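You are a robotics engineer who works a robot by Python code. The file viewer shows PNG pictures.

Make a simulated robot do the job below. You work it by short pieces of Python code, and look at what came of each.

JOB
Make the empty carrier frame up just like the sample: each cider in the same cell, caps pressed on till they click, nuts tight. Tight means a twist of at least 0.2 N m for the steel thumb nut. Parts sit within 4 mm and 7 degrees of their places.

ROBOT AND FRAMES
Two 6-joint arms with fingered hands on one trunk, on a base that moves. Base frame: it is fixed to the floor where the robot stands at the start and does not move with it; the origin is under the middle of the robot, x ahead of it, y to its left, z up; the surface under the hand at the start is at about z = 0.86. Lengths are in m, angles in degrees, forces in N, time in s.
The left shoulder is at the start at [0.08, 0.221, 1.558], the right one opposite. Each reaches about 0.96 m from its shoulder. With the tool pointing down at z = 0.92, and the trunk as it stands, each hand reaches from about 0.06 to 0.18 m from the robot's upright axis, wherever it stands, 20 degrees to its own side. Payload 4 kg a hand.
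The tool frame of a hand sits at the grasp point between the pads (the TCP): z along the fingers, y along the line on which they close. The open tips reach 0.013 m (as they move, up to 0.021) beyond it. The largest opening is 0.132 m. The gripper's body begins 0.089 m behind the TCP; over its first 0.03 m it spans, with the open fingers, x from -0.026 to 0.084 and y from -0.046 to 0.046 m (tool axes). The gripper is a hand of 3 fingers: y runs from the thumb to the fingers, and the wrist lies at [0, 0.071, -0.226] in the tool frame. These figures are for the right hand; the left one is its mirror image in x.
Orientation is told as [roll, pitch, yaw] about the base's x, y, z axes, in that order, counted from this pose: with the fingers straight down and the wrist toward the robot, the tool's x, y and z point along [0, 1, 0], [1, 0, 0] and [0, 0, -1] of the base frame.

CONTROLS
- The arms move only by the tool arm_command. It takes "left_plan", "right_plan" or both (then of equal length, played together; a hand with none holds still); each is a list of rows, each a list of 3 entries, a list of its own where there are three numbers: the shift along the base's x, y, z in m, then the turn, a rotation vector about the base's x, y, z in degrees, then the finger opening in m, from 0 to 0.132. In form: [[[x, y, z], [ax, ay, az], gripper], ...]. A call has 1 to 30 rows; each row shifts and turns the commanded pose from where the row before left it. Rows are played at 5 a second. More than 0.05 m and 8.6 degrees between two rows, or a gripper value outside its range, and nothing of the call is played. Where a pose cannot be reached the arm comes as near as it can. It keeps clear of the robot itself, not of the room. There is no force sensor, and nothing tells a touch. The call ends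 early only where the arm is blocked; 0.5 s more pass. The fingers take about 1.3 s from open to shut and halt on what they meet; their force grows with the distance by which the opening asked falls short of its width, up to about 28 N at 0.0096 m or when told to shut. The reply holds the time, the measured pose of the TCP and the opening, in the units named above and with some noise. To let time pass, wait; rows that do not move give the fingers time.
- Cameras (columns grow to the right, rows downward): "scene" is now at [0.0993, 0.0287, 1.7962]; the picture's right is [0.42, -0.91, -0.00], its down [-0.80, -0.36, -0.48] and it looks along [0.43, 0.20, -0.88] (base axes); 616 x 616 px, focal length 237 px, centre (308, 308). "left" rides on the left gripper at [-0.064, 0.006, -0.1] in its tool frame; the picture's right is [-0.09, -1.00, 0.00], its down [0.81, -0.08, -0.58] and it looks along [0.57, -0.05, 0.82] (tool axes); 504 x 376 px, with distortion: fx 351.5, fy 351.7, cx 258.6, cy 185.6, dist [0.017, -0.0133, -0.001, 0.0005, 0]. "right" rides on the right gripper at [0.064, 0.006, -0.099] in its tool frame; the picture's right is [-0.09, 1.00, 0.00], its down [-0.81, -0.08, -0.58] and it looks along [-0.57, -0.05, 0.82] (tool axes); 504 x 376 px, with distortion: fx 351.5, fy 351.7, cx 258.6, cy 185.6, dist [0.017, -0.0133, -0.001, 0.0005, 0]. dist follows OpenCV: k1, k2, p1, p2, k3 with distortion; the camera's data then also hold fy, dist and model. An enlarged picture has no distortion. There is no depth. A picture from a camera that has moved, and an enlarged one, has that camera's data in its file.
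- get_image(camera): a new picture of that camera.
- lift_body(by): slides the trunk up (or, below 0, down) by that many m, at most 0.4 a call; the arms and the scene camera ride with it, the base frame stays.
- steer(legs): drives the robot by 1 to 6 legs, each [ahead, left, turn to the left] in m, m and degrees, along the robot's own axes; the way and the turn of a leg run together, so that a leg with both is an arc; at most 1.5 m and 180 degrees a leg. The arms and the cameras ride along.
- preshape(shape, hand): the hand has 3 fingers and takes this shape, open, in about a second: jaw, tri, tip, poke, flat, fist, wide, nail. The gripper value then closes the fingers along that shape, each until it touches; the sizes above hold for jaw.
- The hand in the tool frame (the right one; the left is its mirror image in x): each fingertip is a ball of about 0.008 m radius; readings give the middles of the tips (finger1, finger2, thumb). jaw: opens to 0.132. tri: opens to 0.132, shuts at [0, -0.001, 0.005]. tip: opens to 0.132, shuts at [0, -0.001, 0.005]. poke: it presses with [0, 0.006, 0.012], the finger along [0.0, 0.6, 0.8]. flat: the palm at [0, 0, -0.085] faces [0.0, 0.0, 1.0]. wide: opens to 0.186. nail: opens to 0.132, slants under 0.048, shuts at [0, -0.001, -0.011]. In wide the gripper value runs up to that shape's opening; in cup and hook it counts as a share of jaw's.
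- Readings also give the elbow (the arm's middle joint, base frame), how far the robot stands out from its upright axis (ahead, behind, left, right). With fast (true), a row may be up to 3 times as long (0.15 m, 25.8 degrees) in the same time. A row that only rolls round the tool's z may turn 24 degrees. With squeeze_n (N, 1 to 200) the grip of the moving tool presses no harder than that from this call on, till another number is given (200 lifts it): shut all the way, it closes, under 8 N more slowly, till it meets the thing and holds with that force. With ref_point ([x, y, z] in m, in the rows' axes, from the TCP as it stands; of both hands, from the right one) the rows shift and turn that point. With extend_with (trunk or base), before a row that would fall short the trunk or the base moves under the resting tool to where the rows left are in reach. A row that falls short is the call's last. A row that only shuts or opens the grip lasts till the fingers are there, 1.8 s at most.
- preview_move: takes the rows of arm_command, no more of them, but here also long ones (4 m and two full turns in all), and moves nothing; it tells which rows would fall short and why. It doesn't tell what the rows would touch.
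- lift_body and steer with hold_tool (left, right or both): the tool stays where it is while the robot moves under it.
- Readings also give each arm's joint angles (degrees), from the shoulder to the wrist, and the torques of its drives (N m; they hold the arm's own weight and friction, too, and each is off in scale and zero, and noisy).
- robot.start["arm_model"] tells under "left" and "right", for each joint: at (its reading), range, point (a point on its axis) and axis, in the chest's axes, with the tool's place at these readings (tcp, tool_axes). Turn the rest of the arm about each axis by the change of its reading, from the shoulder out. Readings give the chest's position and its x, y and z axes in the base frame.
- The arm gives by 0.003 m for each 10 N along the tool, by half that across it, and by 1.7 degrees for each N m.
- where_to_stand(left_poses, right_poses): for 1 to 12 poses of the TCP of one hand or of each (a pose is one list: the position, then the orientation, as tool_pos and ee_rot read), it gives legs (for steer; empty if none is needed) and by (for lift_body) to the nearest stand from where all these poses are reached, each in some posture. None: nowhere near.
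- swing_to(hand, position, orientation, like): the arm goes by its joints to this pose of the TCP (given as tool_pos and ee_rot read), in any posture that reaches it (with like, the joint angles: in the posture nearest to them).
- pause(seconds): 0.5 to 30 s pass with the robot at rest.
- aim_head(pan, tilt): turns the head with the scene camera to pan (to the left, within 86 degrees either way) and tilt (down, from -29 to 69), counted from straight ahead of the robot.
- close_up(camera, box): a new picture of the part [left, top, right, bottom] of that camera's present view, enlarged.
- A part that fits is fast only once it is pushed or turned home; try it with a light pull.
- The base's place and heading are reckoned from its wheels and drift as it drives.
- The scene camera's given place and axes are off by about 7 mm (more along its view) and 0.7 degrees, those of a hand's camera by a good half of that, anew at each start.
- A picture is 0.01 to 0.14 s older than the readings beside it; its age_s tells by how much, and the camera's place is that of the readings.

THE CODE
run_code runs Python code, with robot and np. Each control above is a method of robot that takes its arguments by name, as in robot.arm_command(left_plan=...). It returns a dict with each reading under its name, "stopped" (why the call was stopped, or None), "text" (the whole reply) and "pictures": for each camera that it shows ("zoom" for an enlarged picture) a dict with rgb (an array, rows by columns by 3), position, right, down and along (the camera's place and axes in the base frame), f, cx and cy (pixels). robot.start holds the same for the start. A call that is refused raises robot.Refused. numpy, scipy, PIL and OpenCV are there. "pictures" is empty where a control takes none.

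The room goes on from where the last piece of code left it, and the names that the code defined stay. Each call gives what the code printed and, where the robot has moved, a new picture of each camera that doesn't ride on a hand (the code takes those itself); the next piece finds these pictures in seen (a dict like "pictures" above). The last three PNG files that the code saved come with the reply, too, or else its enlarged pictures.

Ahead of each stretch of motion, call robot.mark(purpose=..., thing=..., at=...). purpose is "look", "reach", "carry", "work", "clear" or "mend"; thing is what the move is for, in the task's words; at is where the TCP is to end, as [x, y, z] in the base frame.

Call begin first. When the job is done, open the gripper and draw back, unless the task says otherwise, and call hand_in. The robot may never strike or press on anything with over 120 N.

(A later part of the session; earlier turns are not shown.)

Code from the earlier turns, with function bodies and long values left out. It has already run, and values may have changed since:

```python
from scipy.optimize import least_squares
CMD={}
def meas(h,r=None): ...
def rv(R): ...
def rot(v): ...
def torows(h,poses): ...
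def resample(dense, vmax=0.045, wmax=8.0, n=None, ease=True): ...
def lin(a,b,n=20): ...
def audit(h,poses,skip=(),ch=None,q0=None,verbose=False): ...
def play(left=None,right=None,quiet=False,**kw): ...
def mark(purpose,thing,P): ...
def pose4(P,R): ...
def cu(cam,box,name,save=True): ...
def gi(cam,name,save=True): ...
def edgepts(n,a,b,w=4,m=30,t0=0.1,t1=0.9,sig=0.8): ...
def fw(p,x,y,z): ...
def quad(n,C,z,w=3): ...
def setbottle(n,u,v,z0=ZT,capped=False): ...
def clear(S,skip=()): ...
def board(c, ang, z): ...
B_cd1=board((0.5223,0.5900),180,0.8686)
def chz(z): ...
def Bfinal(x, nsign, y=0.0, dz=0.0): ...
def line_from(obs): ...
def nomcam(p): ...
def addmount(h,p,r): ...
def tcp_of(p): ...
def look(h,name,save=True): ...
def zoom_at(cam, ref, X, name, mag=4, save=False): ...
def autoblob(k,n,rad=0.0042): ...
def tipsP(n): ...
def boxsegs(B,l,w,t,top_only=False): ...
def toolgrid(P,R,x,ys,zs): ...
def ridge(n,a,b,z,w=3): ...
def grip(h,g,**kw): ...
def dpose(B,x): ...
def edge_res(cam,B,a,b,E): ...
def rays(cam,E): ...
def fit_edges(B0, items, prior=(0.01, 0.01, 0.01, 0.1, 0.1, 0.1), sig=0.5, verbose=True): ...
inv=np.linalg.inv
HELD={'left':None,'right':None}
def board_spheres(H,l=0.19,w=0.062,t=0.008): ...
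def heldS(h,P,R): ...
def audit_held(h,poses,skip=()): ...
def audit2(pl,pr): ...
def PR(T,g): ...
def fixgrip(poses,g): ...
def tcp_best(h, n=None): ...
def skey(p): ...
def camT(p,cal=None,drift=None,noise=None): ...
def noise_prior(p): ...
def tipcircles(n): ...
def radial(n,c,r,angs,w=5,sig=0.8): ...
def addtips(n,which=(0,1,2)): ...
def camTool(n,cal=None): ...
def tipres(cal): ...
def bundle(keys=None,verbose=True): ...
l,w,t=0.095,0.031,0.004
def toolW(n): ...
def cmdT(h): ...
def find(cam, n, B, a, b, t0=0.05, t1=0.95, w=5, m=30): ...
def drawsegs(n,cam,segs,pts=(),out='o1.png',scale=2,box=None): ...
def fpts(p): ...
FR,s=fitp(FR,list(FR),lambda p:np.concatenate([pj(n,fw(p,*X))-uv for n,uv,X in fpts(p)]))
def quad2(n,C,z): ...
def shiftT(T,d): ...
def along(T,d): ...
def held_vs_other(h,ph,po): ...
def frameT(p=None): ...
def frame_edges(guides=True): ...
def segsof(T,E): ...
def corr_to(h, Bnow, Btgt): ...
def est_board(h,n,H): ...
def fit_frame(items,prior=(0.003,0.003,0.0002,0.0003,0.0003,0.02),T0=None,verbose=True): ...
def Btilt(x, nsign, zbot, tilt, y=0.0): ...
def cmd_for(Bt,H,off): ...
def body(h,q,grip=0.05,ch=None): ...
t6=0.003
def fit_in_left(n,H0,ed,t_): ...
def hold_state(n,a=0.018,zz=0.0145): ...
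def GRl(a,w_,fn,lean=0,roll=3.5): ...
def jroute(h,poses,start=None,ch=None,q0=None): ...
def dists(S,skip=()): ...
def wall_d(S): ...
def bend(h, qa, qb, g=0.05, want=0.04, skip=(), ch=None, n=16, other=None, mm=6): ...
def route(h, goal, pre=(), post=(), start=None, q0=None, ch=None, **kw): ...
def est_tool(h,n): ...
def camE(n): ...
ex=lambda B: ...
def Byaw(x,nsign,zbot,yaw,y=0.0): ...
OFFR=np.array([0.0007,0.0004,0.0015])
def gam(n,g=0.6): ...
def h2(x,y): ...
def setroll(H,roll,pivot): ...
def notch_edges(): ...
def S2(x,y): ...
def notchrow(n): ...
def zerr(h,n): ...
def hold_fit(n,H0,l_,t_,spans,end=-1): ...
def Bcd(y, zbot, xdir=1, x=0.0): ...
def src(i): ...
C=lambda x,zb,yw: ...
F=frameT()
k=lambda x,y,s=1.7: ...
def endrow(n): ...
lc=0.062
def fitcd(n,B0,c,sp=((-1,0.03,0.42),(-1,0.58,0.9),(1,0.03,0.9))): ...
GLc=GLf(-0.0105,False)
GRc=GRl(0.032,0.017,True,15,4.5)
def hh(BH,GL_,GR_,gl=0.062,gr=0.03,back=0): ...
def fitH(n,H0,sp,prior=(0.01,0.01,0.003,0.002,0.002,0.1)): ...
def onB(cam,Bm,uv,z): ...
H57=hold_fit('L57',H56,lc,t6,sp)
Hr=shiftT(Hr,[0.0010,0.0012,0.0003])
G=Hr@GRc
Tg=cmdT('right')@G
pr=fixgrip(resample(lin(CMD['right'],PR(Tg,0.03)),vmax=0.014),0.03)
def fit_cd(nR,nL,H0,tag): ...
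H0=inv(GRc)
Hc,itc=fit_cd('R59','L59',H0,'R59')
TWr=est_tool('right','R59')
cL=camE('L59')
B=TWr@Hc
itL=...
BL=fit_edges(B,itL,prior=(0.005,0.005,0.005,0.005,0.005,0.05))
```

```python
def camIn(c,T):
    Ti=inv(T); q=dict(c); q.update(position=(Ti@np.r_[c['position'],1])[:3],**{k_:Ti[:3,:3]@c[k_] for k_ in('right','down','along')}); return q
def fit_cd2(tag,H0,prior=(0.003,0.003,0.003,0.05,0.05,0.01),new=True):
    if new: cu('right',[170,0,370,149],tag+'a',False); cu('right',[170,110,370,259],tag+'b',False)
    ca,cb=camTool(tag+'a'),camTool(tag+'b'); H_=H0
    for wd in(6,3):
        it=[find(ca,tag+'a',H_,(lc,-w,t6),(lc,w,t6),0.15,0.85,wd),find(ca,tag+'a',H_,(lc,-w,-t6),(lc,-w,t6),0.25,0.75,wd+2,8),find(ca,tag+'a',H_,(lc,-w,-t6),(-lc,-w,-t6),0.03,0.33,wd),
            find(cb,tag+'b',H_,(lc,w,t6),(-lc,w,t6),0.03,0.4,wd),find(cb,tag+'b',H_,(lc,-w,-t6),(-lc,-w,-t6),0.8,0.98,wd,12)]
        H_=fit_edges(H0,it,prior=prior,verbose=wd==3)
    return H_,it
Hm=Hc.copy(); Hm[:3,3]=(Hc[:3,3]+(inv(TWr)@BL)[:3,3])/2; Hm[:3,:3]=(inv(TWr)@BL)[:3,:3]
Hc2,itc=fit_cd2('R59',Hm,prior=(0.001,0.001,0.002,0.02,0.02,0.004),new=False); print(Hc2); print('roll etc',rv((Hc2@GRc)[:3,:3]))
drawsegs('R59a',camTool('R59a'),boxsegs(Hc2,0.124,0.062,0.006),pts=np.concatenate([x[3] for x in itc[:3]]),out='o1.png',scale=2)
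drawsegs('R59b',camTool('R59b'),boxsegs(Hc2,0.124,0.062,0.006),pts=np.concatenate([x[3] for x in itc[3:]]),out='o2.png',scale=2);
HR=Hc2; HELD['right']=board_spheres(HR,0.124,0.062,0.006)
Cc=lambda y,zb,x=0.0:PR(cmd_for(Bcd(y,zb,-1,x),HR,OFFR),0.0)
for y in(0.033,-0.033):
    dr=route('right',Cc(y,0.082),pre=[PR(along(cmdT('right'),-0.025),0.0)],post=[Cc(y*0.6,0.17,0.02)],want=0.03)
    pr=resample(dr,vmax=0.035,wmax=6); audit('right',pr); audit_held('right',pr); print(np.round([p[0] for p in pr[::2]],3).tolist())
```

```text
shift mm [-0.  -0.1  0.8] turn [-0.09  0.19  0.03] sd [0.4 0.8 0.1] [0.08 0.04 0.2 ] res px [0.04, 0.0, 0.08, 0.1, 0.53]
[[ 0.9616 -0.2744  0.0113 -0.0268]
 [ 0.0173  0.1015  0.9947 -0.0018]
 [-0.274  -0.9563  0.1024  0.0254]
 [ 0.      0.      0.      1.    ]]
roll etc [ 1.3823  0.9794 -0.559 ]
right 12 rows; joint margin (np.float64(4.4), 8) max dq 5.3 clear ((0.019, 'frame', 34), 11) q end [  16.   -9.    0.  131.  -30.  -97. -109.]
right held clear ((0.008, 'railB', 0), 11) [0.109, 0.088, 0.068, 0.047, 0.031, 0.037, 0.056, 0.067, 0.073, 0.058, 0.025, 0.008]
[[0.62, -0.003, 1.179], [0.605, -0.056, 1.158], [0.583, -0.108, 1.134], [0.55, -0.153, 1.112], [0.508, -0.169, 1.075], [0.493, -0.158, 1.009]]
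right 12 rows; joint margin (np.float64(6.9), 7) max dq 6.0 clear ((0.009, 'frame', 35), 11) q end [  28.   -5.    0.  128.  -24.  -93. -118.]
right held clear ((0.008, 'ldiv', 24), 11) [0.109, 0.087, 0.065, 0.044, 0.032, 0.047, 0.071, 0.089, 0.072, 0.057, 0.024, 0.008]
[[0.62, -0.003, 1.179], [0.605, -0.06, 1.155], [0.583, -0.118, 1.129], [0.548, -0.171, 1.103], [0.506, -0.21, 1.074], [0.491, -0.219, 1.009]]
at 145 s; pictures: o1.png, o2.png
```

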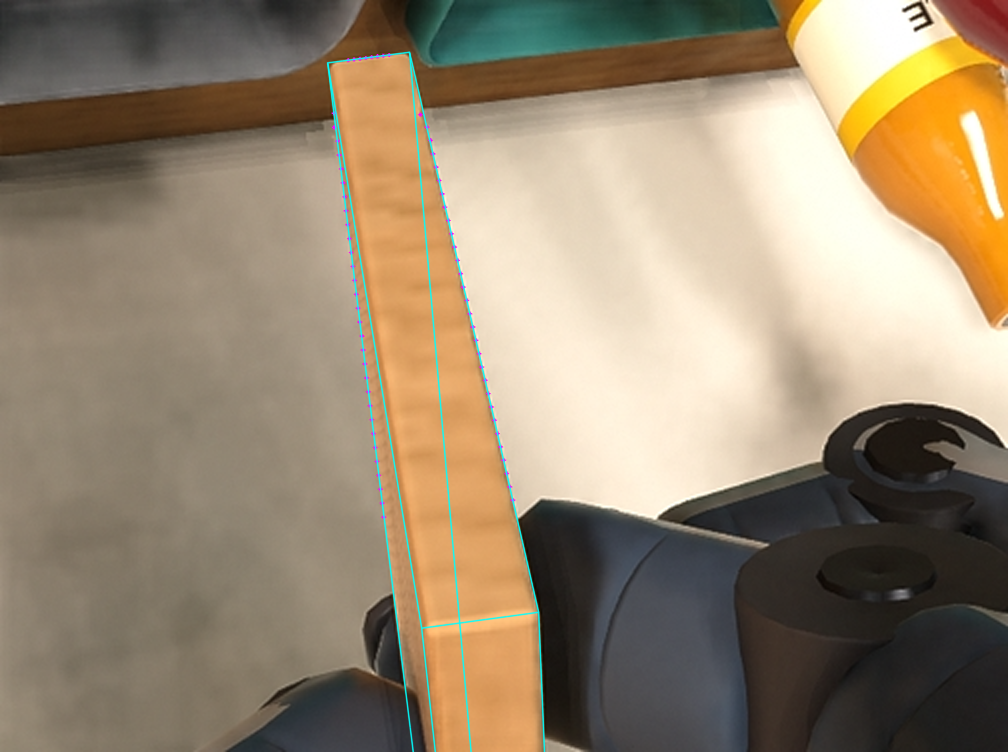

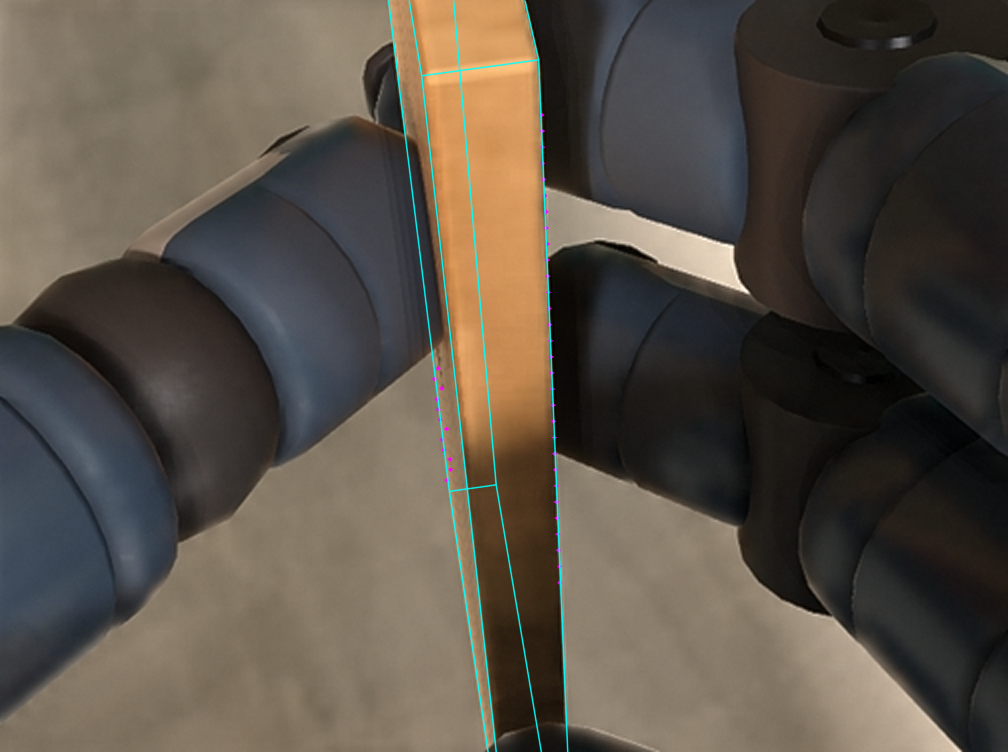

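```python
B_cd1[2,3]=0.875
Tl=shiftT(B_cd1@GLc,[0,0,0.06])
dl=route('left',PR(Tl,0.074),pre=[PR(along(cmdT('left'),-0.045),0.074)],want=0.045)
pl=fixgrip(resample(dl,vmax=0.042),0.074)
pr=[tuple(CMD['right'])]+resample(dr,vmax=0.028,wmax=5)
audit('left',pl); audit('right',pr); audit2(pl[:8],pr[:8]); held_vs_other('right',pr[:8],pl[:8]); print(np.round([p[0] for p in pl[::2]],3).tolist())
n_=max(len(pl),len(pr)); pl+=[pl[-1]]*(n_-len(pl)); pr+=[pr[-1]]*(n_-len(pr))
print(robot.preview_move(left_plan=torows('left',pl),right_plan=torows('right',pr))['text'])
print(robot.preview_move(right_plan=torows('right',pr[::3]+[pr[-1],Cc(-0.033,0.04),Cc(-0.033,0.007)]))['text'])
```

```text
left 18 rows; joint margin (np.float64(17.2), 17) max dq 4.1 clear ((0.053, 'sampleH', 12), 0) q end [  15.    4.    0.  108.  -39.  -98. -116.]
right 16 rows; joint margin (np.float64(6.1), 11) max dq 4.7 clear ((0.009, 'frame', 35), 15) q end [  28.   -5.    0.  128.  -24.  -93. -118.]
hand to hand [0.007 0.024 0.073 0.128 0.185 0.24  0.295 0.322]
held to other hand [0.015 0.04  0.068 0.114 0.168 0.226 0.287 0.348]
[[0.659, 0.047, 1.186], [0.667, 0.111, 1.166], [0.685, 0.178, 1.127], [0.691, 0.247, 1.089], [0.685, 0.318, 1.052], [0.667, 0.387, 1.018], [0.638, 0.455, 0.988], [0.597, 0.518, 0.963], [0.547, 0.577, 0.944]]
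every row is in reach
left fingertips at the last pose, as now bent (base frame): [[0.402, 0.638, 0.936], [0.425, 0.643, 0.936], [0.395, 0.73, 0.937]]
right fingertips at the last pose, as now bent (base frame): [[0.511, -0.113, 0.985], [0.534, -0.108, 0.992], [0.525, -0.127, 0.989]]
every row is in reach
right fingertips at the last pose, as now bent (base frame): [[0.511, -0.113, 0.91], [0.534, -0.108, 0.917], [0.525, -0.127, 0.913]]
at 145 s; pictures: scene
```

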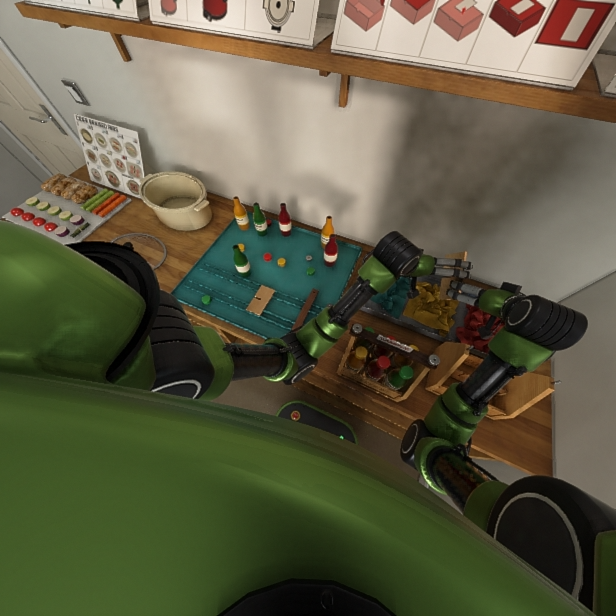

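```python
dr=route('right',Cc(-0.024,0.086),pre=[PR(along(cmdT('right'),-0.025),0.0)],post=[Cc(-0.012,0.16,0.02)],want=0.03)
pr=[tuple(CMD['right'])]+resample(dr,vmax=0.026,wmax=5); audit('right',pr); audit_held('right',pr)
mark('carry','cross divider',(Bcd(-0.033,0.01,-1)@inv(HR))[:3,3])
r=play(left=pl,right=pr); look('right','R60',False); look('left','L60',False)
gi('scene','S60',False); zoom_at('scene','S60',fw(FR,0.0,0.0,0.09),'S60f',mag=7.5)
B=est_tool('right','R60')@HR; print(inv(F)@B)
def inner_edges():
    E=[]
    for xc,hw in((0.067,0.004),(0,0.003),(-0.067,0.004)):
        for s in(1,-1): E.append(((xc+s*hw,-0.095,0.072),(xc+s*hw,0.095,0.072)))
    for y in(0.0365,0.0295,-0.0365,-0.0295):
        E+=[((-0.003,y,0.072),(0.003,y,0.072)),((-0.003,y,0.072),(-0.003,y,0.041))]
    return E
drawsegs(gam('S60f',0.7),camT('S60f'),segsof(F,inner_edges())+boxsegs(B,0.124,0.062,0.006),out='o1.png',scale=1.6)
drawsegs(gam('R60',0.7),camE('R60'),segsof(F,inner_edges())+boxsegs(B,0.124,0.062,0.006),out='o2.png',scale=2)
drawsegs('L60',camE('L60'),boxsegs(B_cd1,0.124,0.062,0.006,True),out='o3.png',scale=1.3);
```

```text
right 16 rows; joint margin (np.float64(7.7), 11) max dq 4.5 clear ((0.017, 'frame', 35), 15) q end [  26.   -6.    0.  129.  -25.  -94. -117.]
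right held clear ((0.012, 'railB', 0), 15) [0.119, 0.112, 0.095, 0.077, 0.062, 0.046, 0.034, 0.036, 0.05, 0.067, 0.083, 0.087, 0.073, 0.049, 0.024, 0.012]
left P [0.5339 0.59   0.9409] rpy [ -0.1  -0.2 -89.9] err mm [ 1.1 -0.   0.9] rot [-0.2  0.1  0.1] grip 0.0732 q [15.5, 3.9, 0.0, 109.1, -38.6, -98.3, -116.1] tq [-0.38, 7.83, -0.2, 5.96, -0.6, 0.04, 0.08]
right P [ 0.4868 -0.2112  0.9955] rpy [-16.1  -5.6  89.3] err mm [-0.8  1.5 -0.7] rot [-0.2 -0.1 -0.1] grip 0.0026 q [26.2, -6.4, 0.0, 129.6, -24.8, -93.9, -117.4] tq [-2.57, 4.96, -0.09, 7.68, -0.73, 0.29, -0.02]
R60 tcp [ 0.4875 -0.2093  0.9963] err mm [-0.   3.4  0.1] rot [-0.17 -0.19  0.03]
L60 tcp [0.5341 0.5896 0.9398] err mm [ 1.3 -0.4 -0.2] rot [-0.07 -0.    0.18]
[[-1.     -0.0025  0.0006 -0.0011]
 [ 0.0005  0.0034  1.     -0.022 ]
 [-0.0025  1.     -0.0034  0.1153]
 [ 0.      0.      0.      1.    ]]
at 150 s; pictures: scene, o1.png, o2.png, o3.png
```

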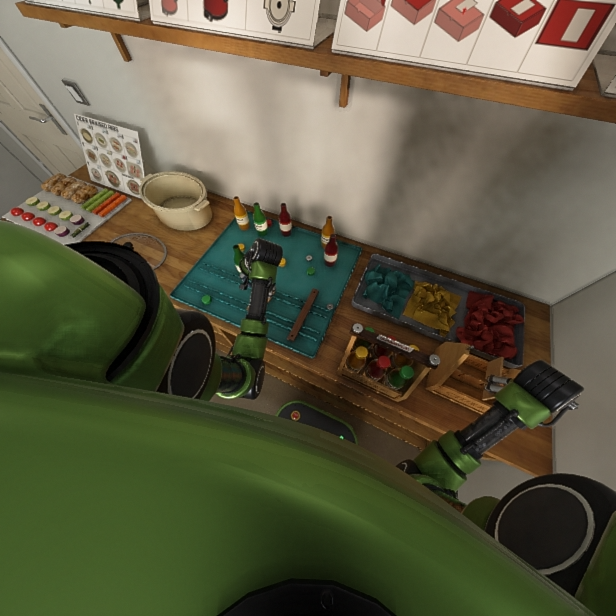

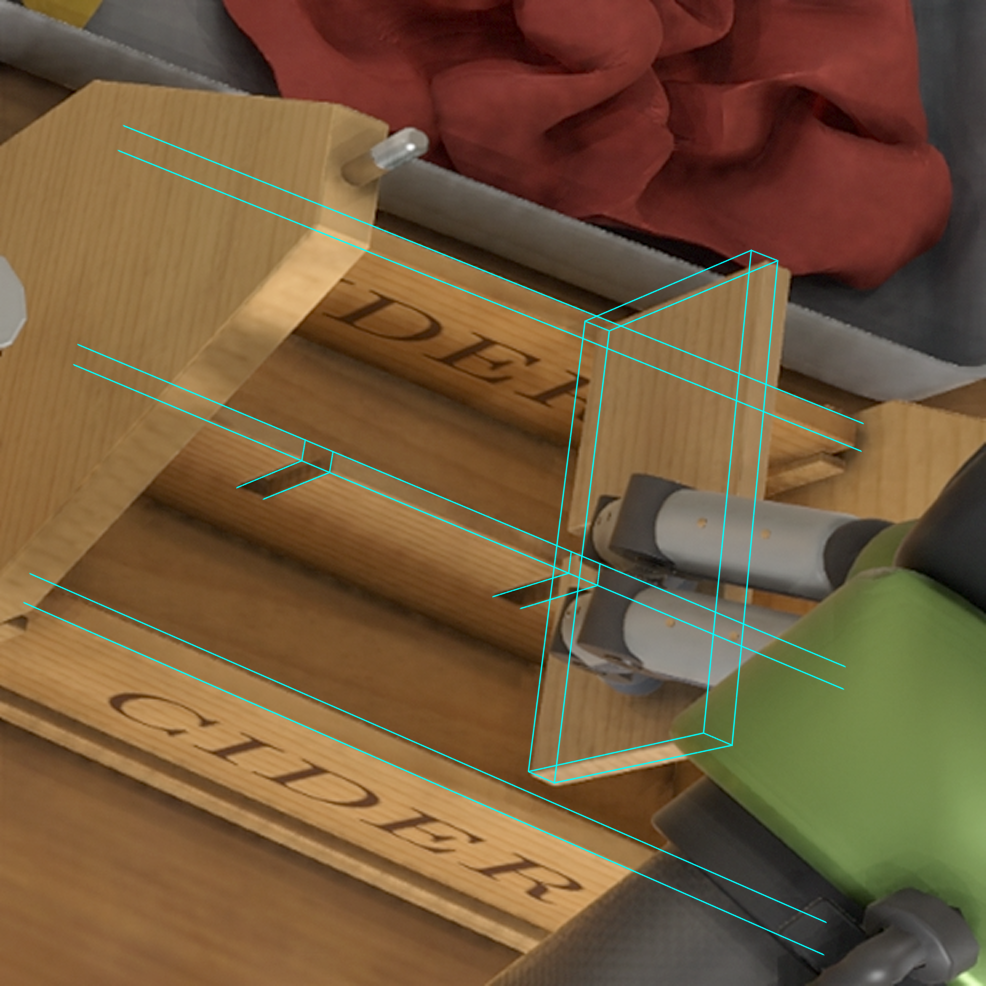

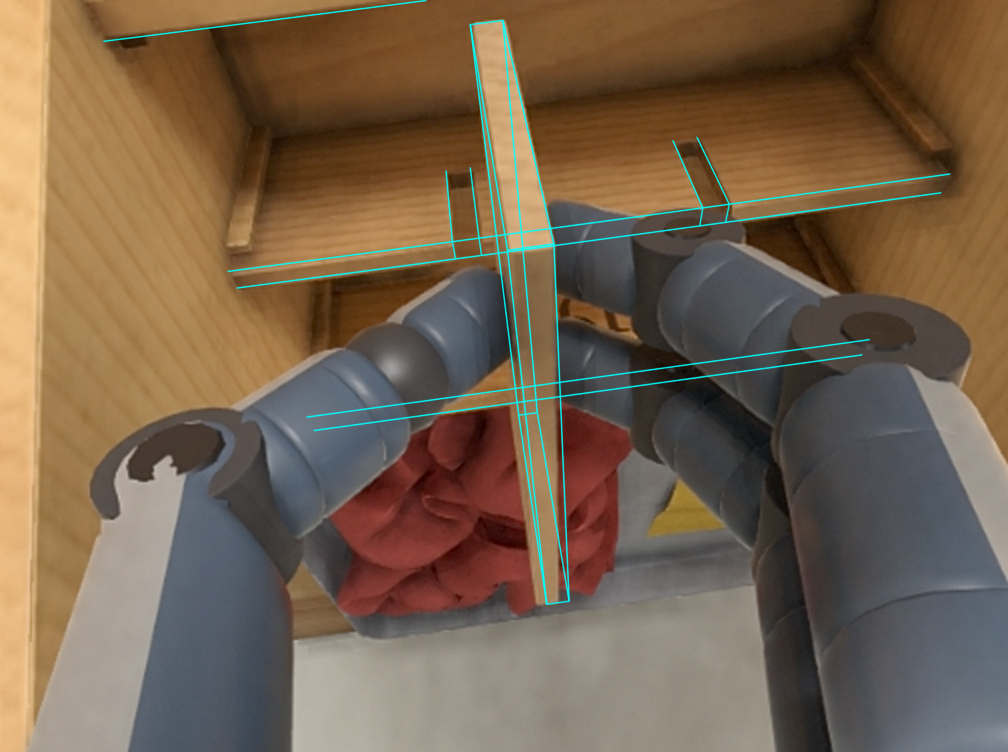

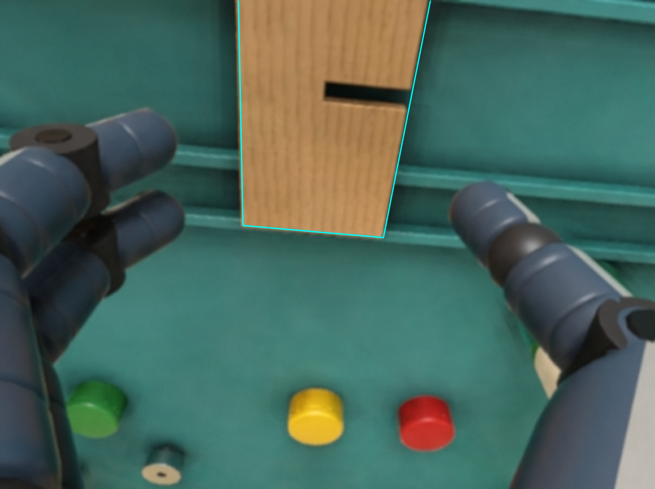

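```python
def fit_cd3(tag,H0,prior=(0.001,0.001,0.002,0.02,0.03,0.01)):
    cu('right',[170,0,370,149],tag+'a',False); cu('right',[170,180,370,329],tag+'b',False)
    ca,cb=camTool(tag+'a'),camTool(tag+'b'); H_=H0
    for wd in(12,3):
        it=[find(ca,tag+'a',H_,(lc,-w,t6),(lc,w,t6),0.15,0.85,min(wd,6)),find(ca,tag+'a',H_,(lc,-w,-t6),(lc,-w,t6),0.25,0.75,min(wd,5),8),
            find(cb,tag+'b',H_,(lc,w,t6),(-lc,w,t6),0.35,0.95,wd),find(cb,tag+'b',H_,(lc,w,-t6),(-lc,w,-t6),0.6,0.95,wd),find(cb,tag+'b',H_,(-lc,w,-t6),(-lc,w,t6),0.25,0.75,min(wd,6),8)]
        H_=fit_edges(H0,it,prior=prior,verbose=wd==3)
    return H_,it
Hc3,itc=fit_cd3('R60',HR); print(Hc3)
drawsegs(gam('R60a',0.7),camTool('R60a'),boxsegs(Hc3,0.124,0.062,0.006),pts=np.concatenate([x[3] for x in itc[:2]]),out='o1.png',scale=2)
drawsegs(gam('R60b',0.7),camTool('R60b'),boxsegs(Hc3,0.124,0.062,0.006),pts=np.concatenate([x[3] for x in itc[2:]]),out='o2.png',scale=2)
zoom_at('scene','S60',fw(FR,0.0,-0.02,0.1),'S60b',mag=11); B=est_tool('right','R60')@Hc3
drawsegs(gam('S60b',0.7),camT('S60b'),boxsegs(B,0.124,0.062,0.006),out='o3.png',scale=1.7);
```

```text
shift mm [ 0.3  0.5 -1.2] turn [-0.21 -1.38  0.52] sd [0.2 0.4 0.1] [0.11 0.05 0.33] res px [0.02, 0.01, 0.21, 1.86, 0.07]
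[[ 0.959  -0.2831 -0.0128 -0.0267]
 [ 0.0421  0.0977  0.9943 -0.0029]
 [-0.2802 -0.9541  0.1056  0.0247]
 [ 0.      0.      0.      1.    ]]
at 150 s; pictures: o1.png, o2.png, o3.png
```

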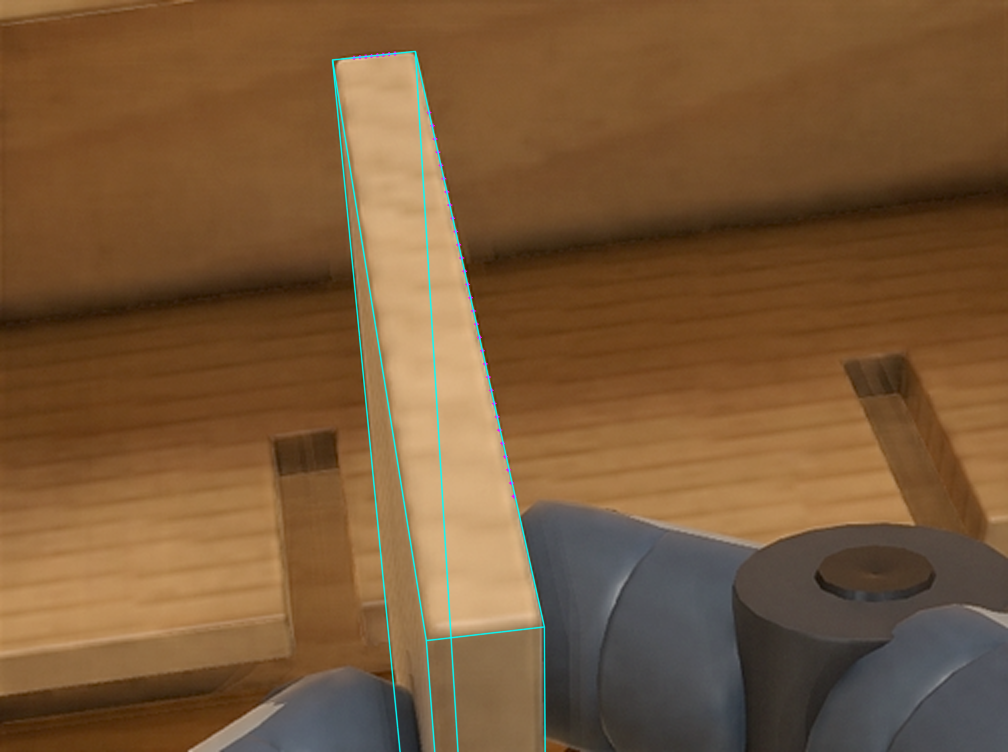

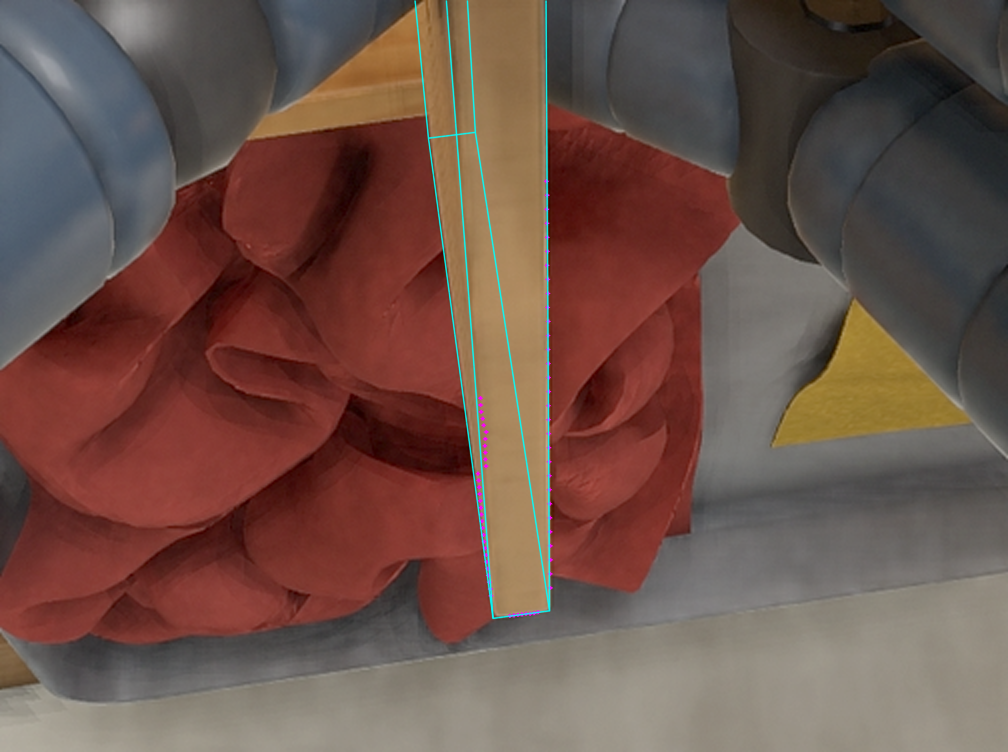

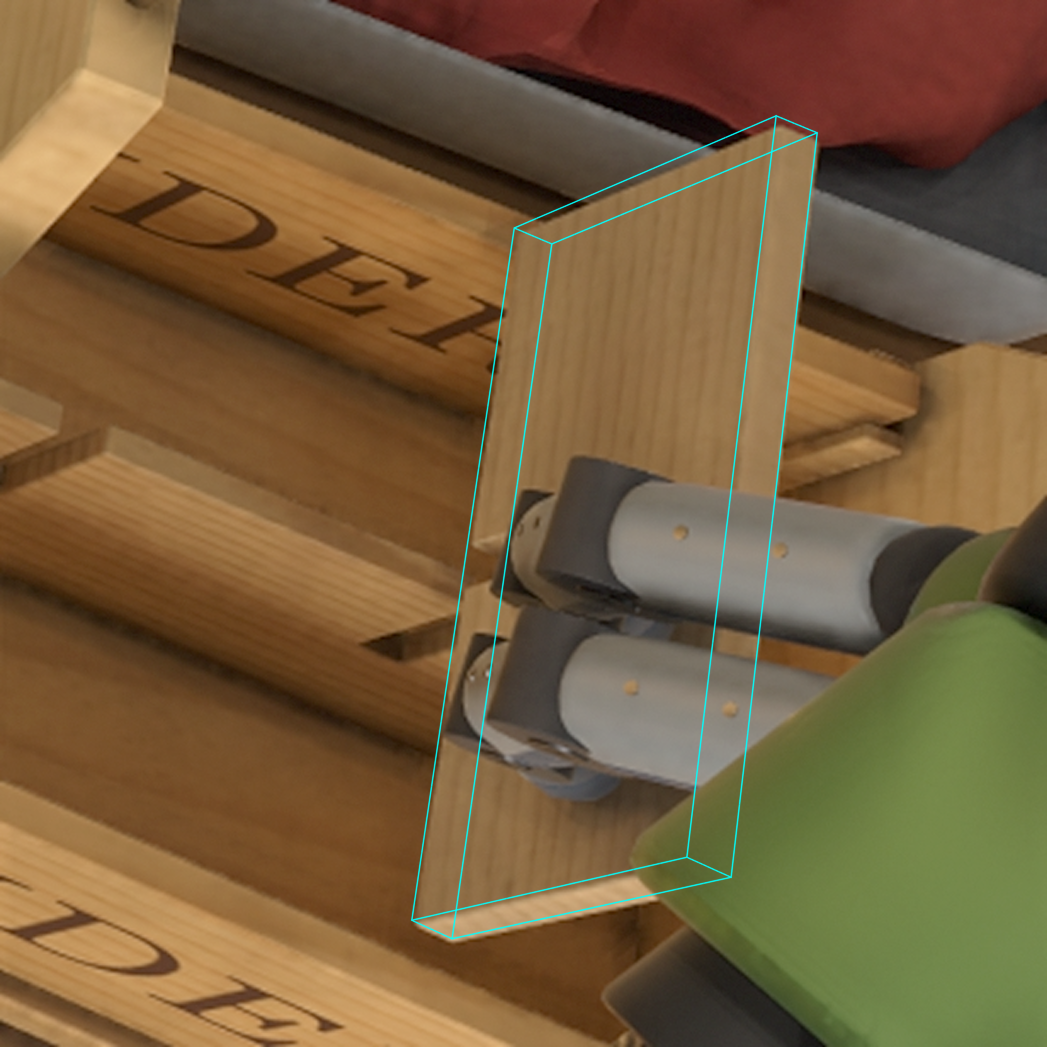

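```python
def joint_fit(H0,F0,itH,itF,pH,pF,pS=(0.0015,0.0015,0.0015,0.002,0.002,0.002),sig=0.5):
    # all in the tool frame; scene cameras (already in the tool frame) get a free common offset
    DH=[(c,a,b,rays(c,E)) for c,a,b,E in itH]; DF=[(c,a,b,rays(c,E)) for c,a,b,E in itF]
    def res(x):
        Hh,Ff=dpose(H0,x[:6]),dpose(F0,x[6:12]); O=dpose(F0,x[12:])@inv(F0); out=[]
        for Dd,Bm in((DH,Hh),(DF,Ff)):
            for c,a,b,E in Dd: out.append(edge_res(c,(O@Bm) if c['cam']=='scene' else Bm,a,b,E))
        return out
    def f(x): return np.concatenate([r_/sig/np.sqrt(max(1,len(r_)/6)) for r_ in res(x)]+[x/np.r_[pH,pF,pS]])
    s=least_squares(f,np.zeros(18),loss='soft_l1',x_scale=0.001); x=s.x
    print('H',np.round(x[:3]*1000,1),np.round(np.degrees(x[3:6]),2),'F',np.round(x[6:9]*1000,1),np.round(np.degrees(x[9:12]),2),'S',np.round(x[12:15]*1000,1),np.round(np.degrees(x[15:]),2)); print('res',[round(float(np.median(np.abs(r_))),2) for r_ in res(x)])
    Cv=np.linalg.inv(s.jac.T@s.jac); rel=lambda x:(inv(dpose(F0,x[6:12]))@dpose(H0,x[:6]))[:3,3]; J=np.array([(rel(x+1e-6*e)-rel(x))/1e-6 for e in np.eye(18)]).T; print('sd rel mm',np.round(np.sqrt(np.diag(J@Cv@J.T))*1000,2))
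    return dpose(H0,x[:6]),dpose(F0,x[6:12]),dpose(F0,x[12:])@inv(F0)
TW=est_tool('right','R60'); F0=inv(TW)@F; ca=camTool('R60a'); cS=camIn(camT('S60b'),TW); na='R60a_'; ns='S60b_'
itF=[(ca,(-0.003,-0.0365,0.041),(-0.003,-0.0365,0.072),edgepts(na,h2(275,480),h2(287,612),2,m=12)),(ca,(-0.003,-0.0295,0.041),(-0.003,-0.0295,0.072),edgepts(na,h2(337,435),h2(358,600),2,m=12)),
 (ca,(-0.003,-0.0365,0.041),(-0.003,-0.0295,0.041),edgepts(na,h2(275,436),h2(335,430),2,m=6)),(ca,(-0.003,0.0365,0.041),(-0.003,0.0295,0.041),edgepts(na,h2(847,362),h2(903,353),2,m=6)),
 (ca,(-0.003,0.0295,0.041),(-0.003,0.0295,0.072),edgepts(na,h2(846,366),h2(915,522),2,m=12)),(ca,(-0.003,0.0365,0.041),(-0.003,0.0365,0.072),edgepts(na,h2(906,355),h2(990,520),2,m=12)),
 (ca,(-0.003,-0.09,0.072),(-0.003,-0.04,0.072),edgepts(na,h2(5,655),h2(283,617),2,m=12)),(ca,(0.003,-0.09,0.072),(0.003,-0.04,0.072),edgepts(na,h2(5,695),h2(286,655),2,m=12)),
 (cS,(-0.003,-0.03,0.072),(-0.003,0.03,0.072),edgepts(ns,k(110,453),k(445,593),2,m=20)),(cS,(-0.003,-0.0295,0.041),(-0.003,-0.0295,0.072),edgepts(ns,k(362,643),k(448,615),2,m=8)),(cS,(-0.003,-0.0365,0.041),(-0.003,-0.0365,0.072),edgepts(ns,k(402,660),k(448,647),2,m=6)),
 (cS,(-0.003,0.0295,0.041),(-0.003,0.0295,0.072),edgepts(ns,k(5,492),k(105,452),2,m=8))]
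itH=[itc[0],itc[1],itc[2],itc[4],(cS,(lc,-w,t6),(-lc,-w,t6),np.r_[edgepts(ns,k(512,260),k(474,530),3,m=12),edgepts(ns,k(441,750),k(415,910),3,m=12)]),(cS,(lc,-w,-t6),(lc,w,-t6),edgepts(ns,k(456,940),k(652,896),2,m=12)),(cS,(lc,-w,t6),(lc,w,t6),edgepts(ns,k(420,918),k(635,876),2,m=12)),
 (cS,(-lc,-w,t6),(-lc,w,t6),edgepts(ns,k(545,222),k(775,127),2,m=12)),(cS,(lc,w,-t6),(-lc,w,-t6),edgepts(ns,k(817,150),k(779,485),2,m=12))]
Hj,Fj,Oj=joint_fit(Hc3,F0,itH,itF,(0.001,0.001,0.002,0.02,0.03,0.01),(0.002,0.002,0.002,0.004,0.01,0.007))
print(inv(Fj)@Hj); print(inv(F0)@Hj)
drawsegs(na,ca,segsof(Fj,inner_edges())+boxsegs(Hj,0.124,0.062,0.006),pts=np.concatenate([x[3] for x in itF[:8]]),out='o1.png',scale=2)
drawsegs(ns,cS,segsof(Oj@Fj,inner_edges())+boxsegs(Oj@Hj,0.124,0.062,0.006),pts=np.concatenate([x[3] for x in itF[8:]+itH[4:]]),out='o2.png',scale=1.7);
```

```text
H [-0.1 -0.3  0.1] [-0.1   0.09 -0.25] F [1.  1.  0.5] [0.13 0.1  0.1 ] S [ 1.3 -3.3 -4.1] [-0.06  0.01 -0.06]
res [0.07, 0.05, 0.07, 0.0, 0.09, 0.11, 0.15, 0.19, 0.21, 0.34, 0.5, 0.35, 0.17, 0.92, 1.42, 0.6, 2.01, 0.26, 0.27, 0.36, 0.2]
sd rel mm [0.25 0.17 0.2 ]
[[-0.9997  0.0004  0.0249 -0.0026]
 [ 0.0249  0.0003  0.9997 -0.0238]
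 [ 0.0004  1.     -0.0003  0.1151]
 [ 0.      0.      0.      1.    ]]
[[-0.9997  0.0021  0.0231 -0.0013]
 [ 0.023  -0.002   0.9997 -0.0231]
 [ 0.0021  1.      0.002   0.1156]
 [ 0.      0.      0.      1.    ]]
at 150 s; pictures: o1.png, o2.png
```

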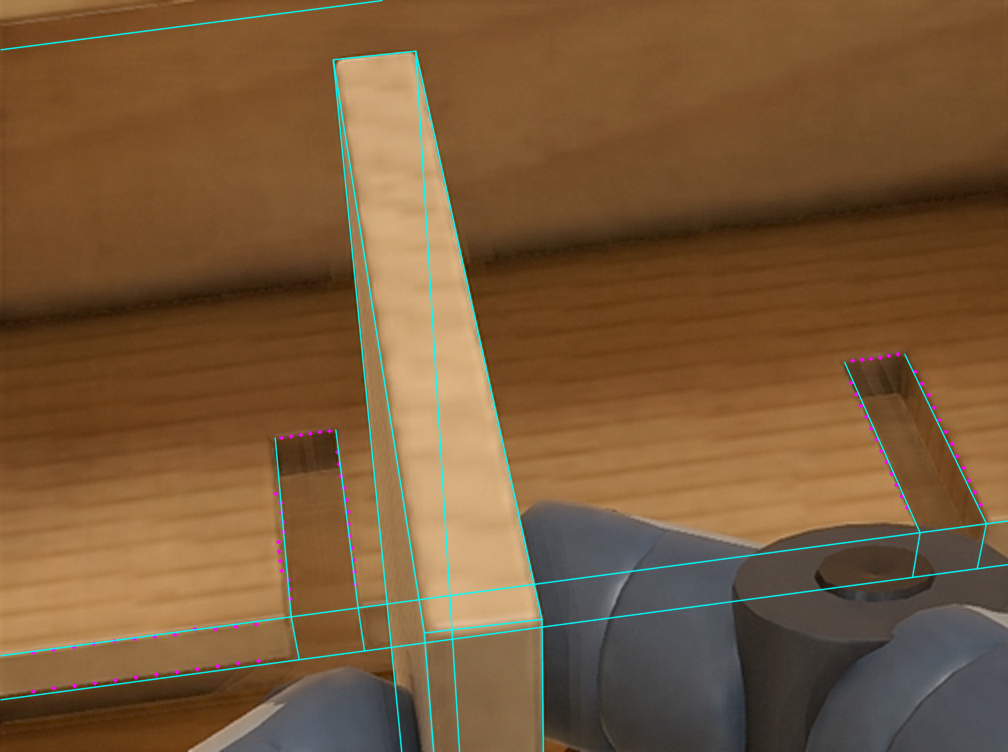

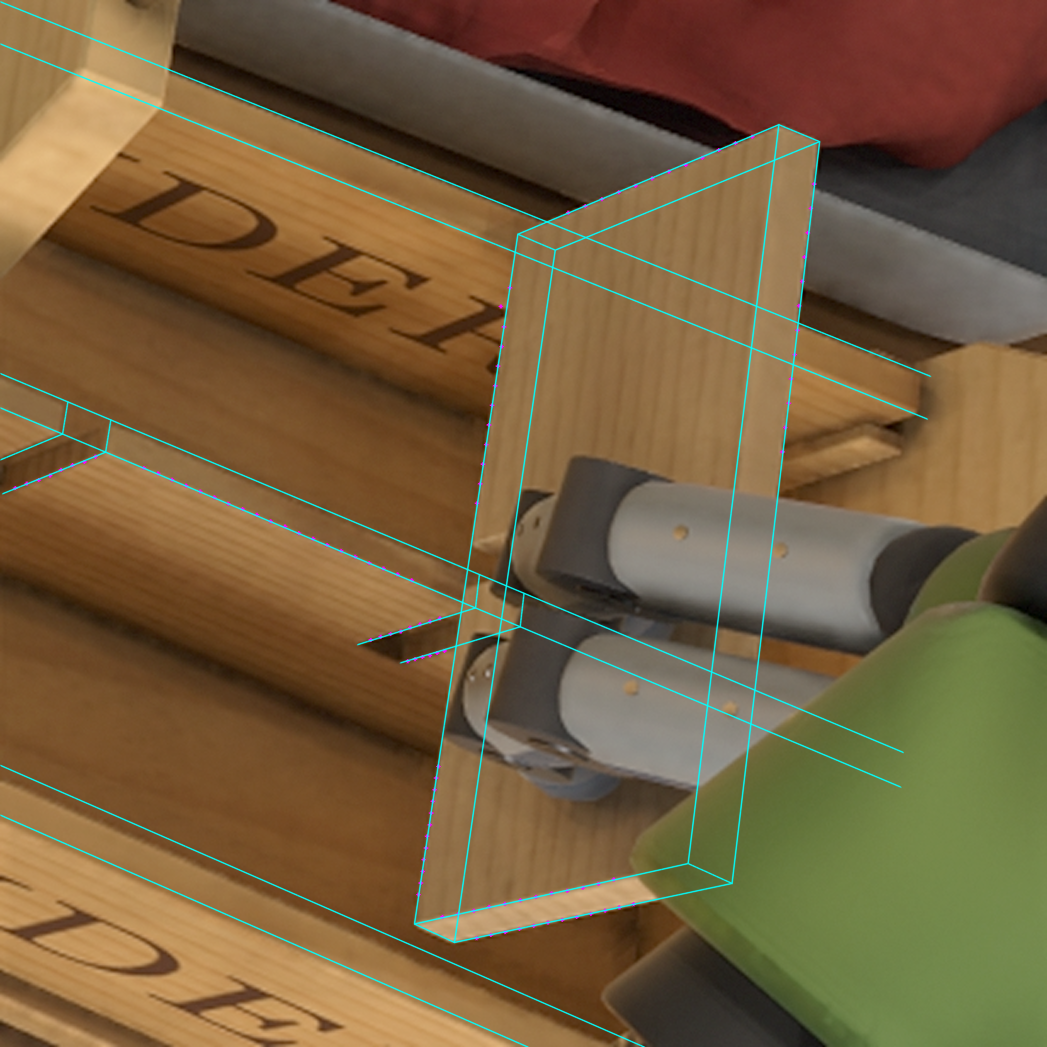

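```python
HR=Hj; Brel=inv(Fj)@Hj; Brel[0,3]=-0.0023; Bnow=F@Brel
e0=(meas('right')[0]+tcp_of('R60')[0])/2-CMD['right'][0]
W_=[PR(corr_to('right',Bnow,Bcd(y,z,-1)),0.0) for y,z in((-0.027,0.082),(-0.032,0.078),(-0.033,0.0755),(-0.033,0.073),(-0.033,0.070),(-0.033,0.067),(-0.033,0.064))]
mark('work','cross divider',(Bcd(-0.033,0.01,-1)@inv(HR))[:3,3])
r=play(right=W_); e=zerr('right','R61'); print(e0,e)
Hc4,itc=fit_cd3('R61',HR,prior=(0.001,0.001,0.002,0.02,0.03,0.02)); print(inv(HR)@Hc4)
gi('scene','S61',False); zoom_at('scene','S61',fw(FR,0.0,-0.02,0.085),'S61b',mag=11); TW=est_tool('right','R61'); B=TW@Hc4; print(inv(F)@B)
drawsegs(gam('R61a',0.7),camTool('R61a'),[],out='o1.png',scale=2)
drawsegs(gam('S61b',0.7),camT('S61b'),[],out='o2.png',scale=1.7);
```

```text
right P [ 0.4895 -0.2202  0.9778] rpy [-16.1  -5.6  90.8] err mm [-0.1  2.6  1.7] rot [-0.2 -0.1 -0. ] grip 0.003 q [28.1, -6.5, 0.0, 126.5, -23.1, -89.8, -118.7] tq [-3.61, 5.06, -0.41, 7.07, 0.04, 1.27, 0.55]
R61 tcp [ 0.4893 -0.2196  0.9779] err mm [-0.2  3.2  1.8] rot [-0.22 -0.14  0.07]
[-0.0004  0.0025 -0.0003] [-0.0002  0.0029  0.0018]
shift mm [ 1.4  2.2 -0.5] turn [ 0.16 -0.37  1.16] sd [0.2 0.4 0.1] [0.11 0.05 0.37] res px [0.18, 0.02, 1.2, 1.56, 2.25]
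[[ 0.9998 -0.0203 -0.0065  0.0014]
 [ 0.0203  0.9998 -0.0029  0.0022]
 [ 0.0066  0.0027  1.     -0.0005]
 [ 0.      0.      0.      1.    ]]
[[-0.9997  0.0227  0.0037 -0.0001]
 [ 0.0037  0.0012  1.     -0.0324]
 [ 0.0227  0.9997 -0.0013  0.0997]
 [ 0.      0.      0.      1.    ]]
at 152 s; pictures: scene, o1.png, o2.png
```

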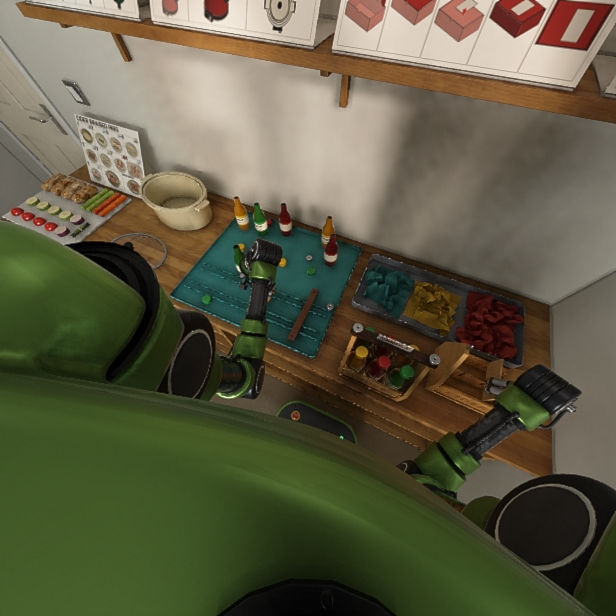

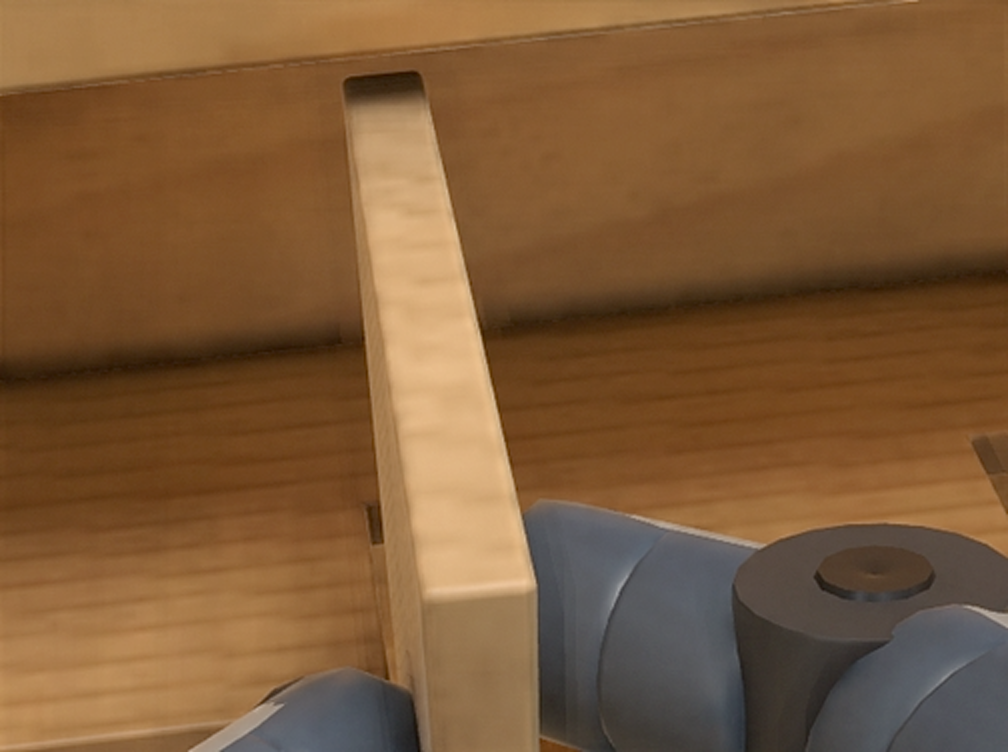

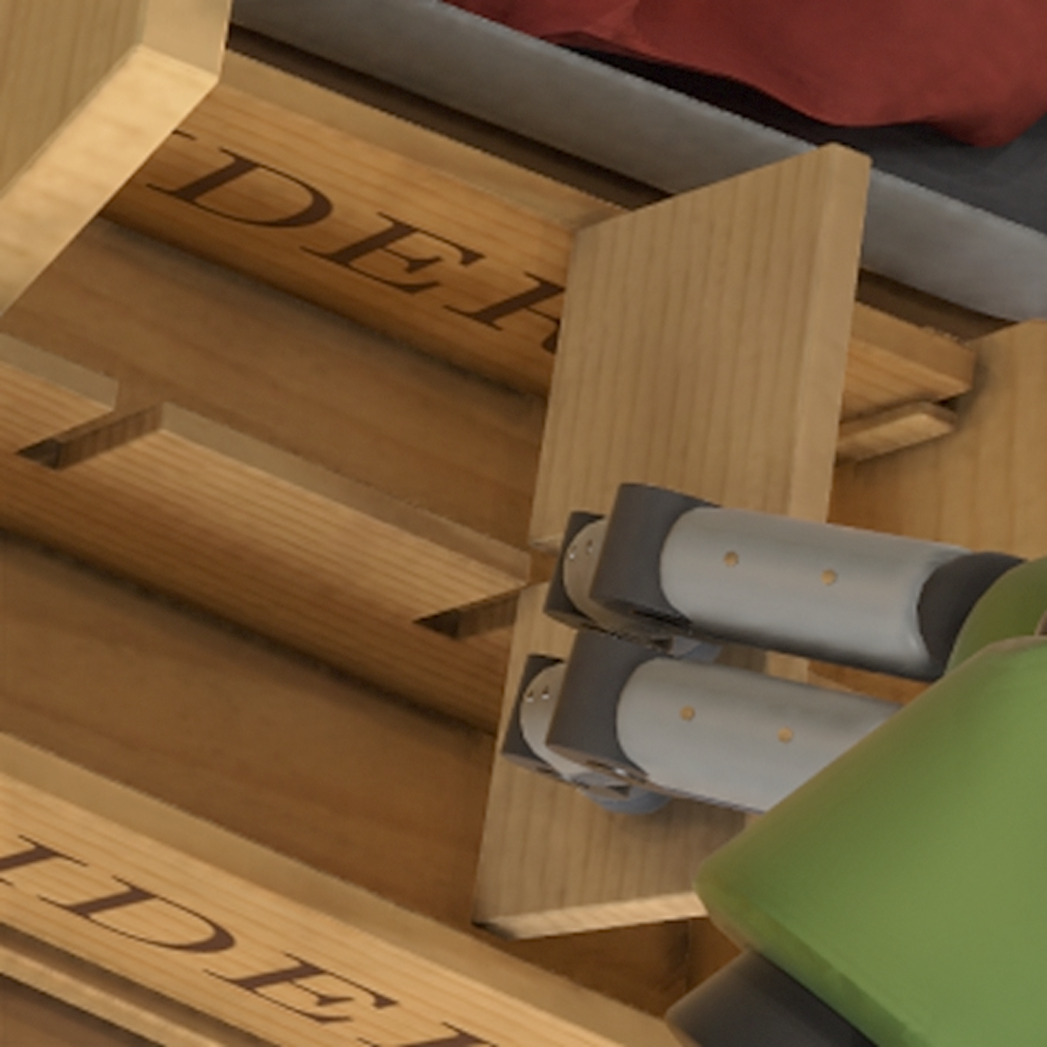

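```python
F0=inv(TW)@F; ca=camTool('R61a'); cb=camTool('R61b'); cS=camIn(camT('S61b'),TW); na='R61a_'; ns='S61b_'; nb=gam('R61b',0.7)
itH=[(ca,(lc,-w,t6),(lc,w,t6),edgepts(na,h2(428,100),h2(519,500),2)),(ca,(lc,-w,-t6),(lc,-w,t6),edgepts(na,h2(352,77),h2(415,71),2,m=8)),(ca,(lc,-w,-t6),(-lc,-w,-t6),edgepts(na,h2(347,120),h2(378,490),2)),
 (cS,(lc,-w,t6),(-lc,-w,t6),np.r_[edgepts(ns,k(574,250),k(531,530),2,m=12),edgepts(ns,k(498,755),k(475,915),2,m=12)]),(cS,(lc,-w,-t6),(lc,w,-t6),edgepts(ns,k(515,938),k(700,917),2,m=12)),
 (cS,(-lc,-w,t6),(-lc,w,t6),edgepts(ns,k(630,211),k(825,144),2,m=12)),(cS,(lc,w,-t6),(-lc,w,-t6),edgepts(ns,k(869,170),k(831,515),2,m=12))]
itF=[(ca,(-0.003,-0.0365,0.041),(-0.003,-0.0365,0.072),edgepts(na,h2(368,510),h2(385,665),2,m=12)),(ca,(-0.003,0.0295,0.041),(-0.003,0.0295,0.072),edgepts(na,h2(974,440),h2(1000,500),2,m=6)),
 (ca,(-0.003,-0.09,0.072),(-0.003,-0.04,0.072),edgepts(na,h2(10,751),h2(215,724),2,m=12)),
 (cS,(-0.003,-0.03,0.072),(-0.003,0.03,0.072),edgepts(ns,k(165,431),k(522,579),2,m=20)),(cS,(-0.003,-0.0295,0.041),(-0.003,-0.0295,0.072),edgepts(ns,k(417,622),k(520,585),2,m=8)),(cS,(-0.003,-0.0365,0.041),(-0.003,-0.0365,0.072),edgepts(ns,k(457,638),k(510,622),2,m=6)),
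 (cS,(-0.003,0.0295,0.041),(-0.003,0.0295,0.072),edgepts(ns,k(57,470),k(160,432),2,m=8)),(cS,(-0.003,0.0365,0.041),(-0.003,0.0365,0.072),edgepts(ns,k(19,453),k(113,412),2,m=8))]
Hg=Hc4@pose4([0,0,0],rot([0,0,-3]))
Hk,Fk,Ok=joint_fit(Hg,F0@pose4([0.0008,0.001,0.0003],np.eye(3)),itH,itF,(0.003,0.003,0.003,0.03,0.03,0.1),(0.0015,0.0015,0.0015,0.003,0.006,0.004),pS=(0.001,0.001,0.001,0.001,0.001,0.001))
Br=inv(Fk)@Hk; print(Br); print('bottom corners',[(Br@[s*lc,-w,0,1])[:3] for s in(1,-1)]); print(inv(HR)@Hk)
drawsegs(na,ca,segsof(Fk,inner_edges())+boxsegs(Hk,0.124,0.062,0.006),out='o1.png',scale=1.5)
drawsegs(nb,cb,segsof(Fk,inner_edges())+boxsegs(Hk,0.124,0.062,0.006),out='o3.png',scale=2)
drawsegs(ns,cS,segsof(Ok@Fk,inner_edges())+boxsegs(Ok@Hk,0.124,0.062,0.006),out='o2.png',scale=1.7);
```

```text
H [-1.5  0.3  0.4] [-0.64  0.12 -0.51] F [ 0.3  0.2 -0.2] [ 0.07  0.37 -0.05] S [ 0.4 -2.9 -2.7] [-0.01 -0.01 -0.05]
res [0.16, 0.01, 0.21, 0.15, 0.24, 0.39, 0.33, 0.57, 0.12, 0.09, 0.14, 0.34, 0.56, 0.36, 0.51]
sd rel mm [0.34 0.16 0.39]
[[-0.999  -0.0451  0.0003 -0.0004]
 [ 0.0007 -0.0086  1.     -0.033 ]
 [-0.0451  0.9989  0.0086  0.1   ]
 [ 0.      0.      0.      1.    ]]
bottom corners [array([-0.061 , -0.0327,  0.0662]), array([ 0.0629, -0.0328,  0.0718])]
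[[ 0.9992  0.0409 -0.004  -0.    ]
 [-0.0409  0.9991  0.0082  0.0025]
 [ 0.0044 -0.008   1.     -0.0001]
 [ 0.      0.      0.      1.    ]]
at 152 s; pictures: o1.png, o3.png, o2.png
```

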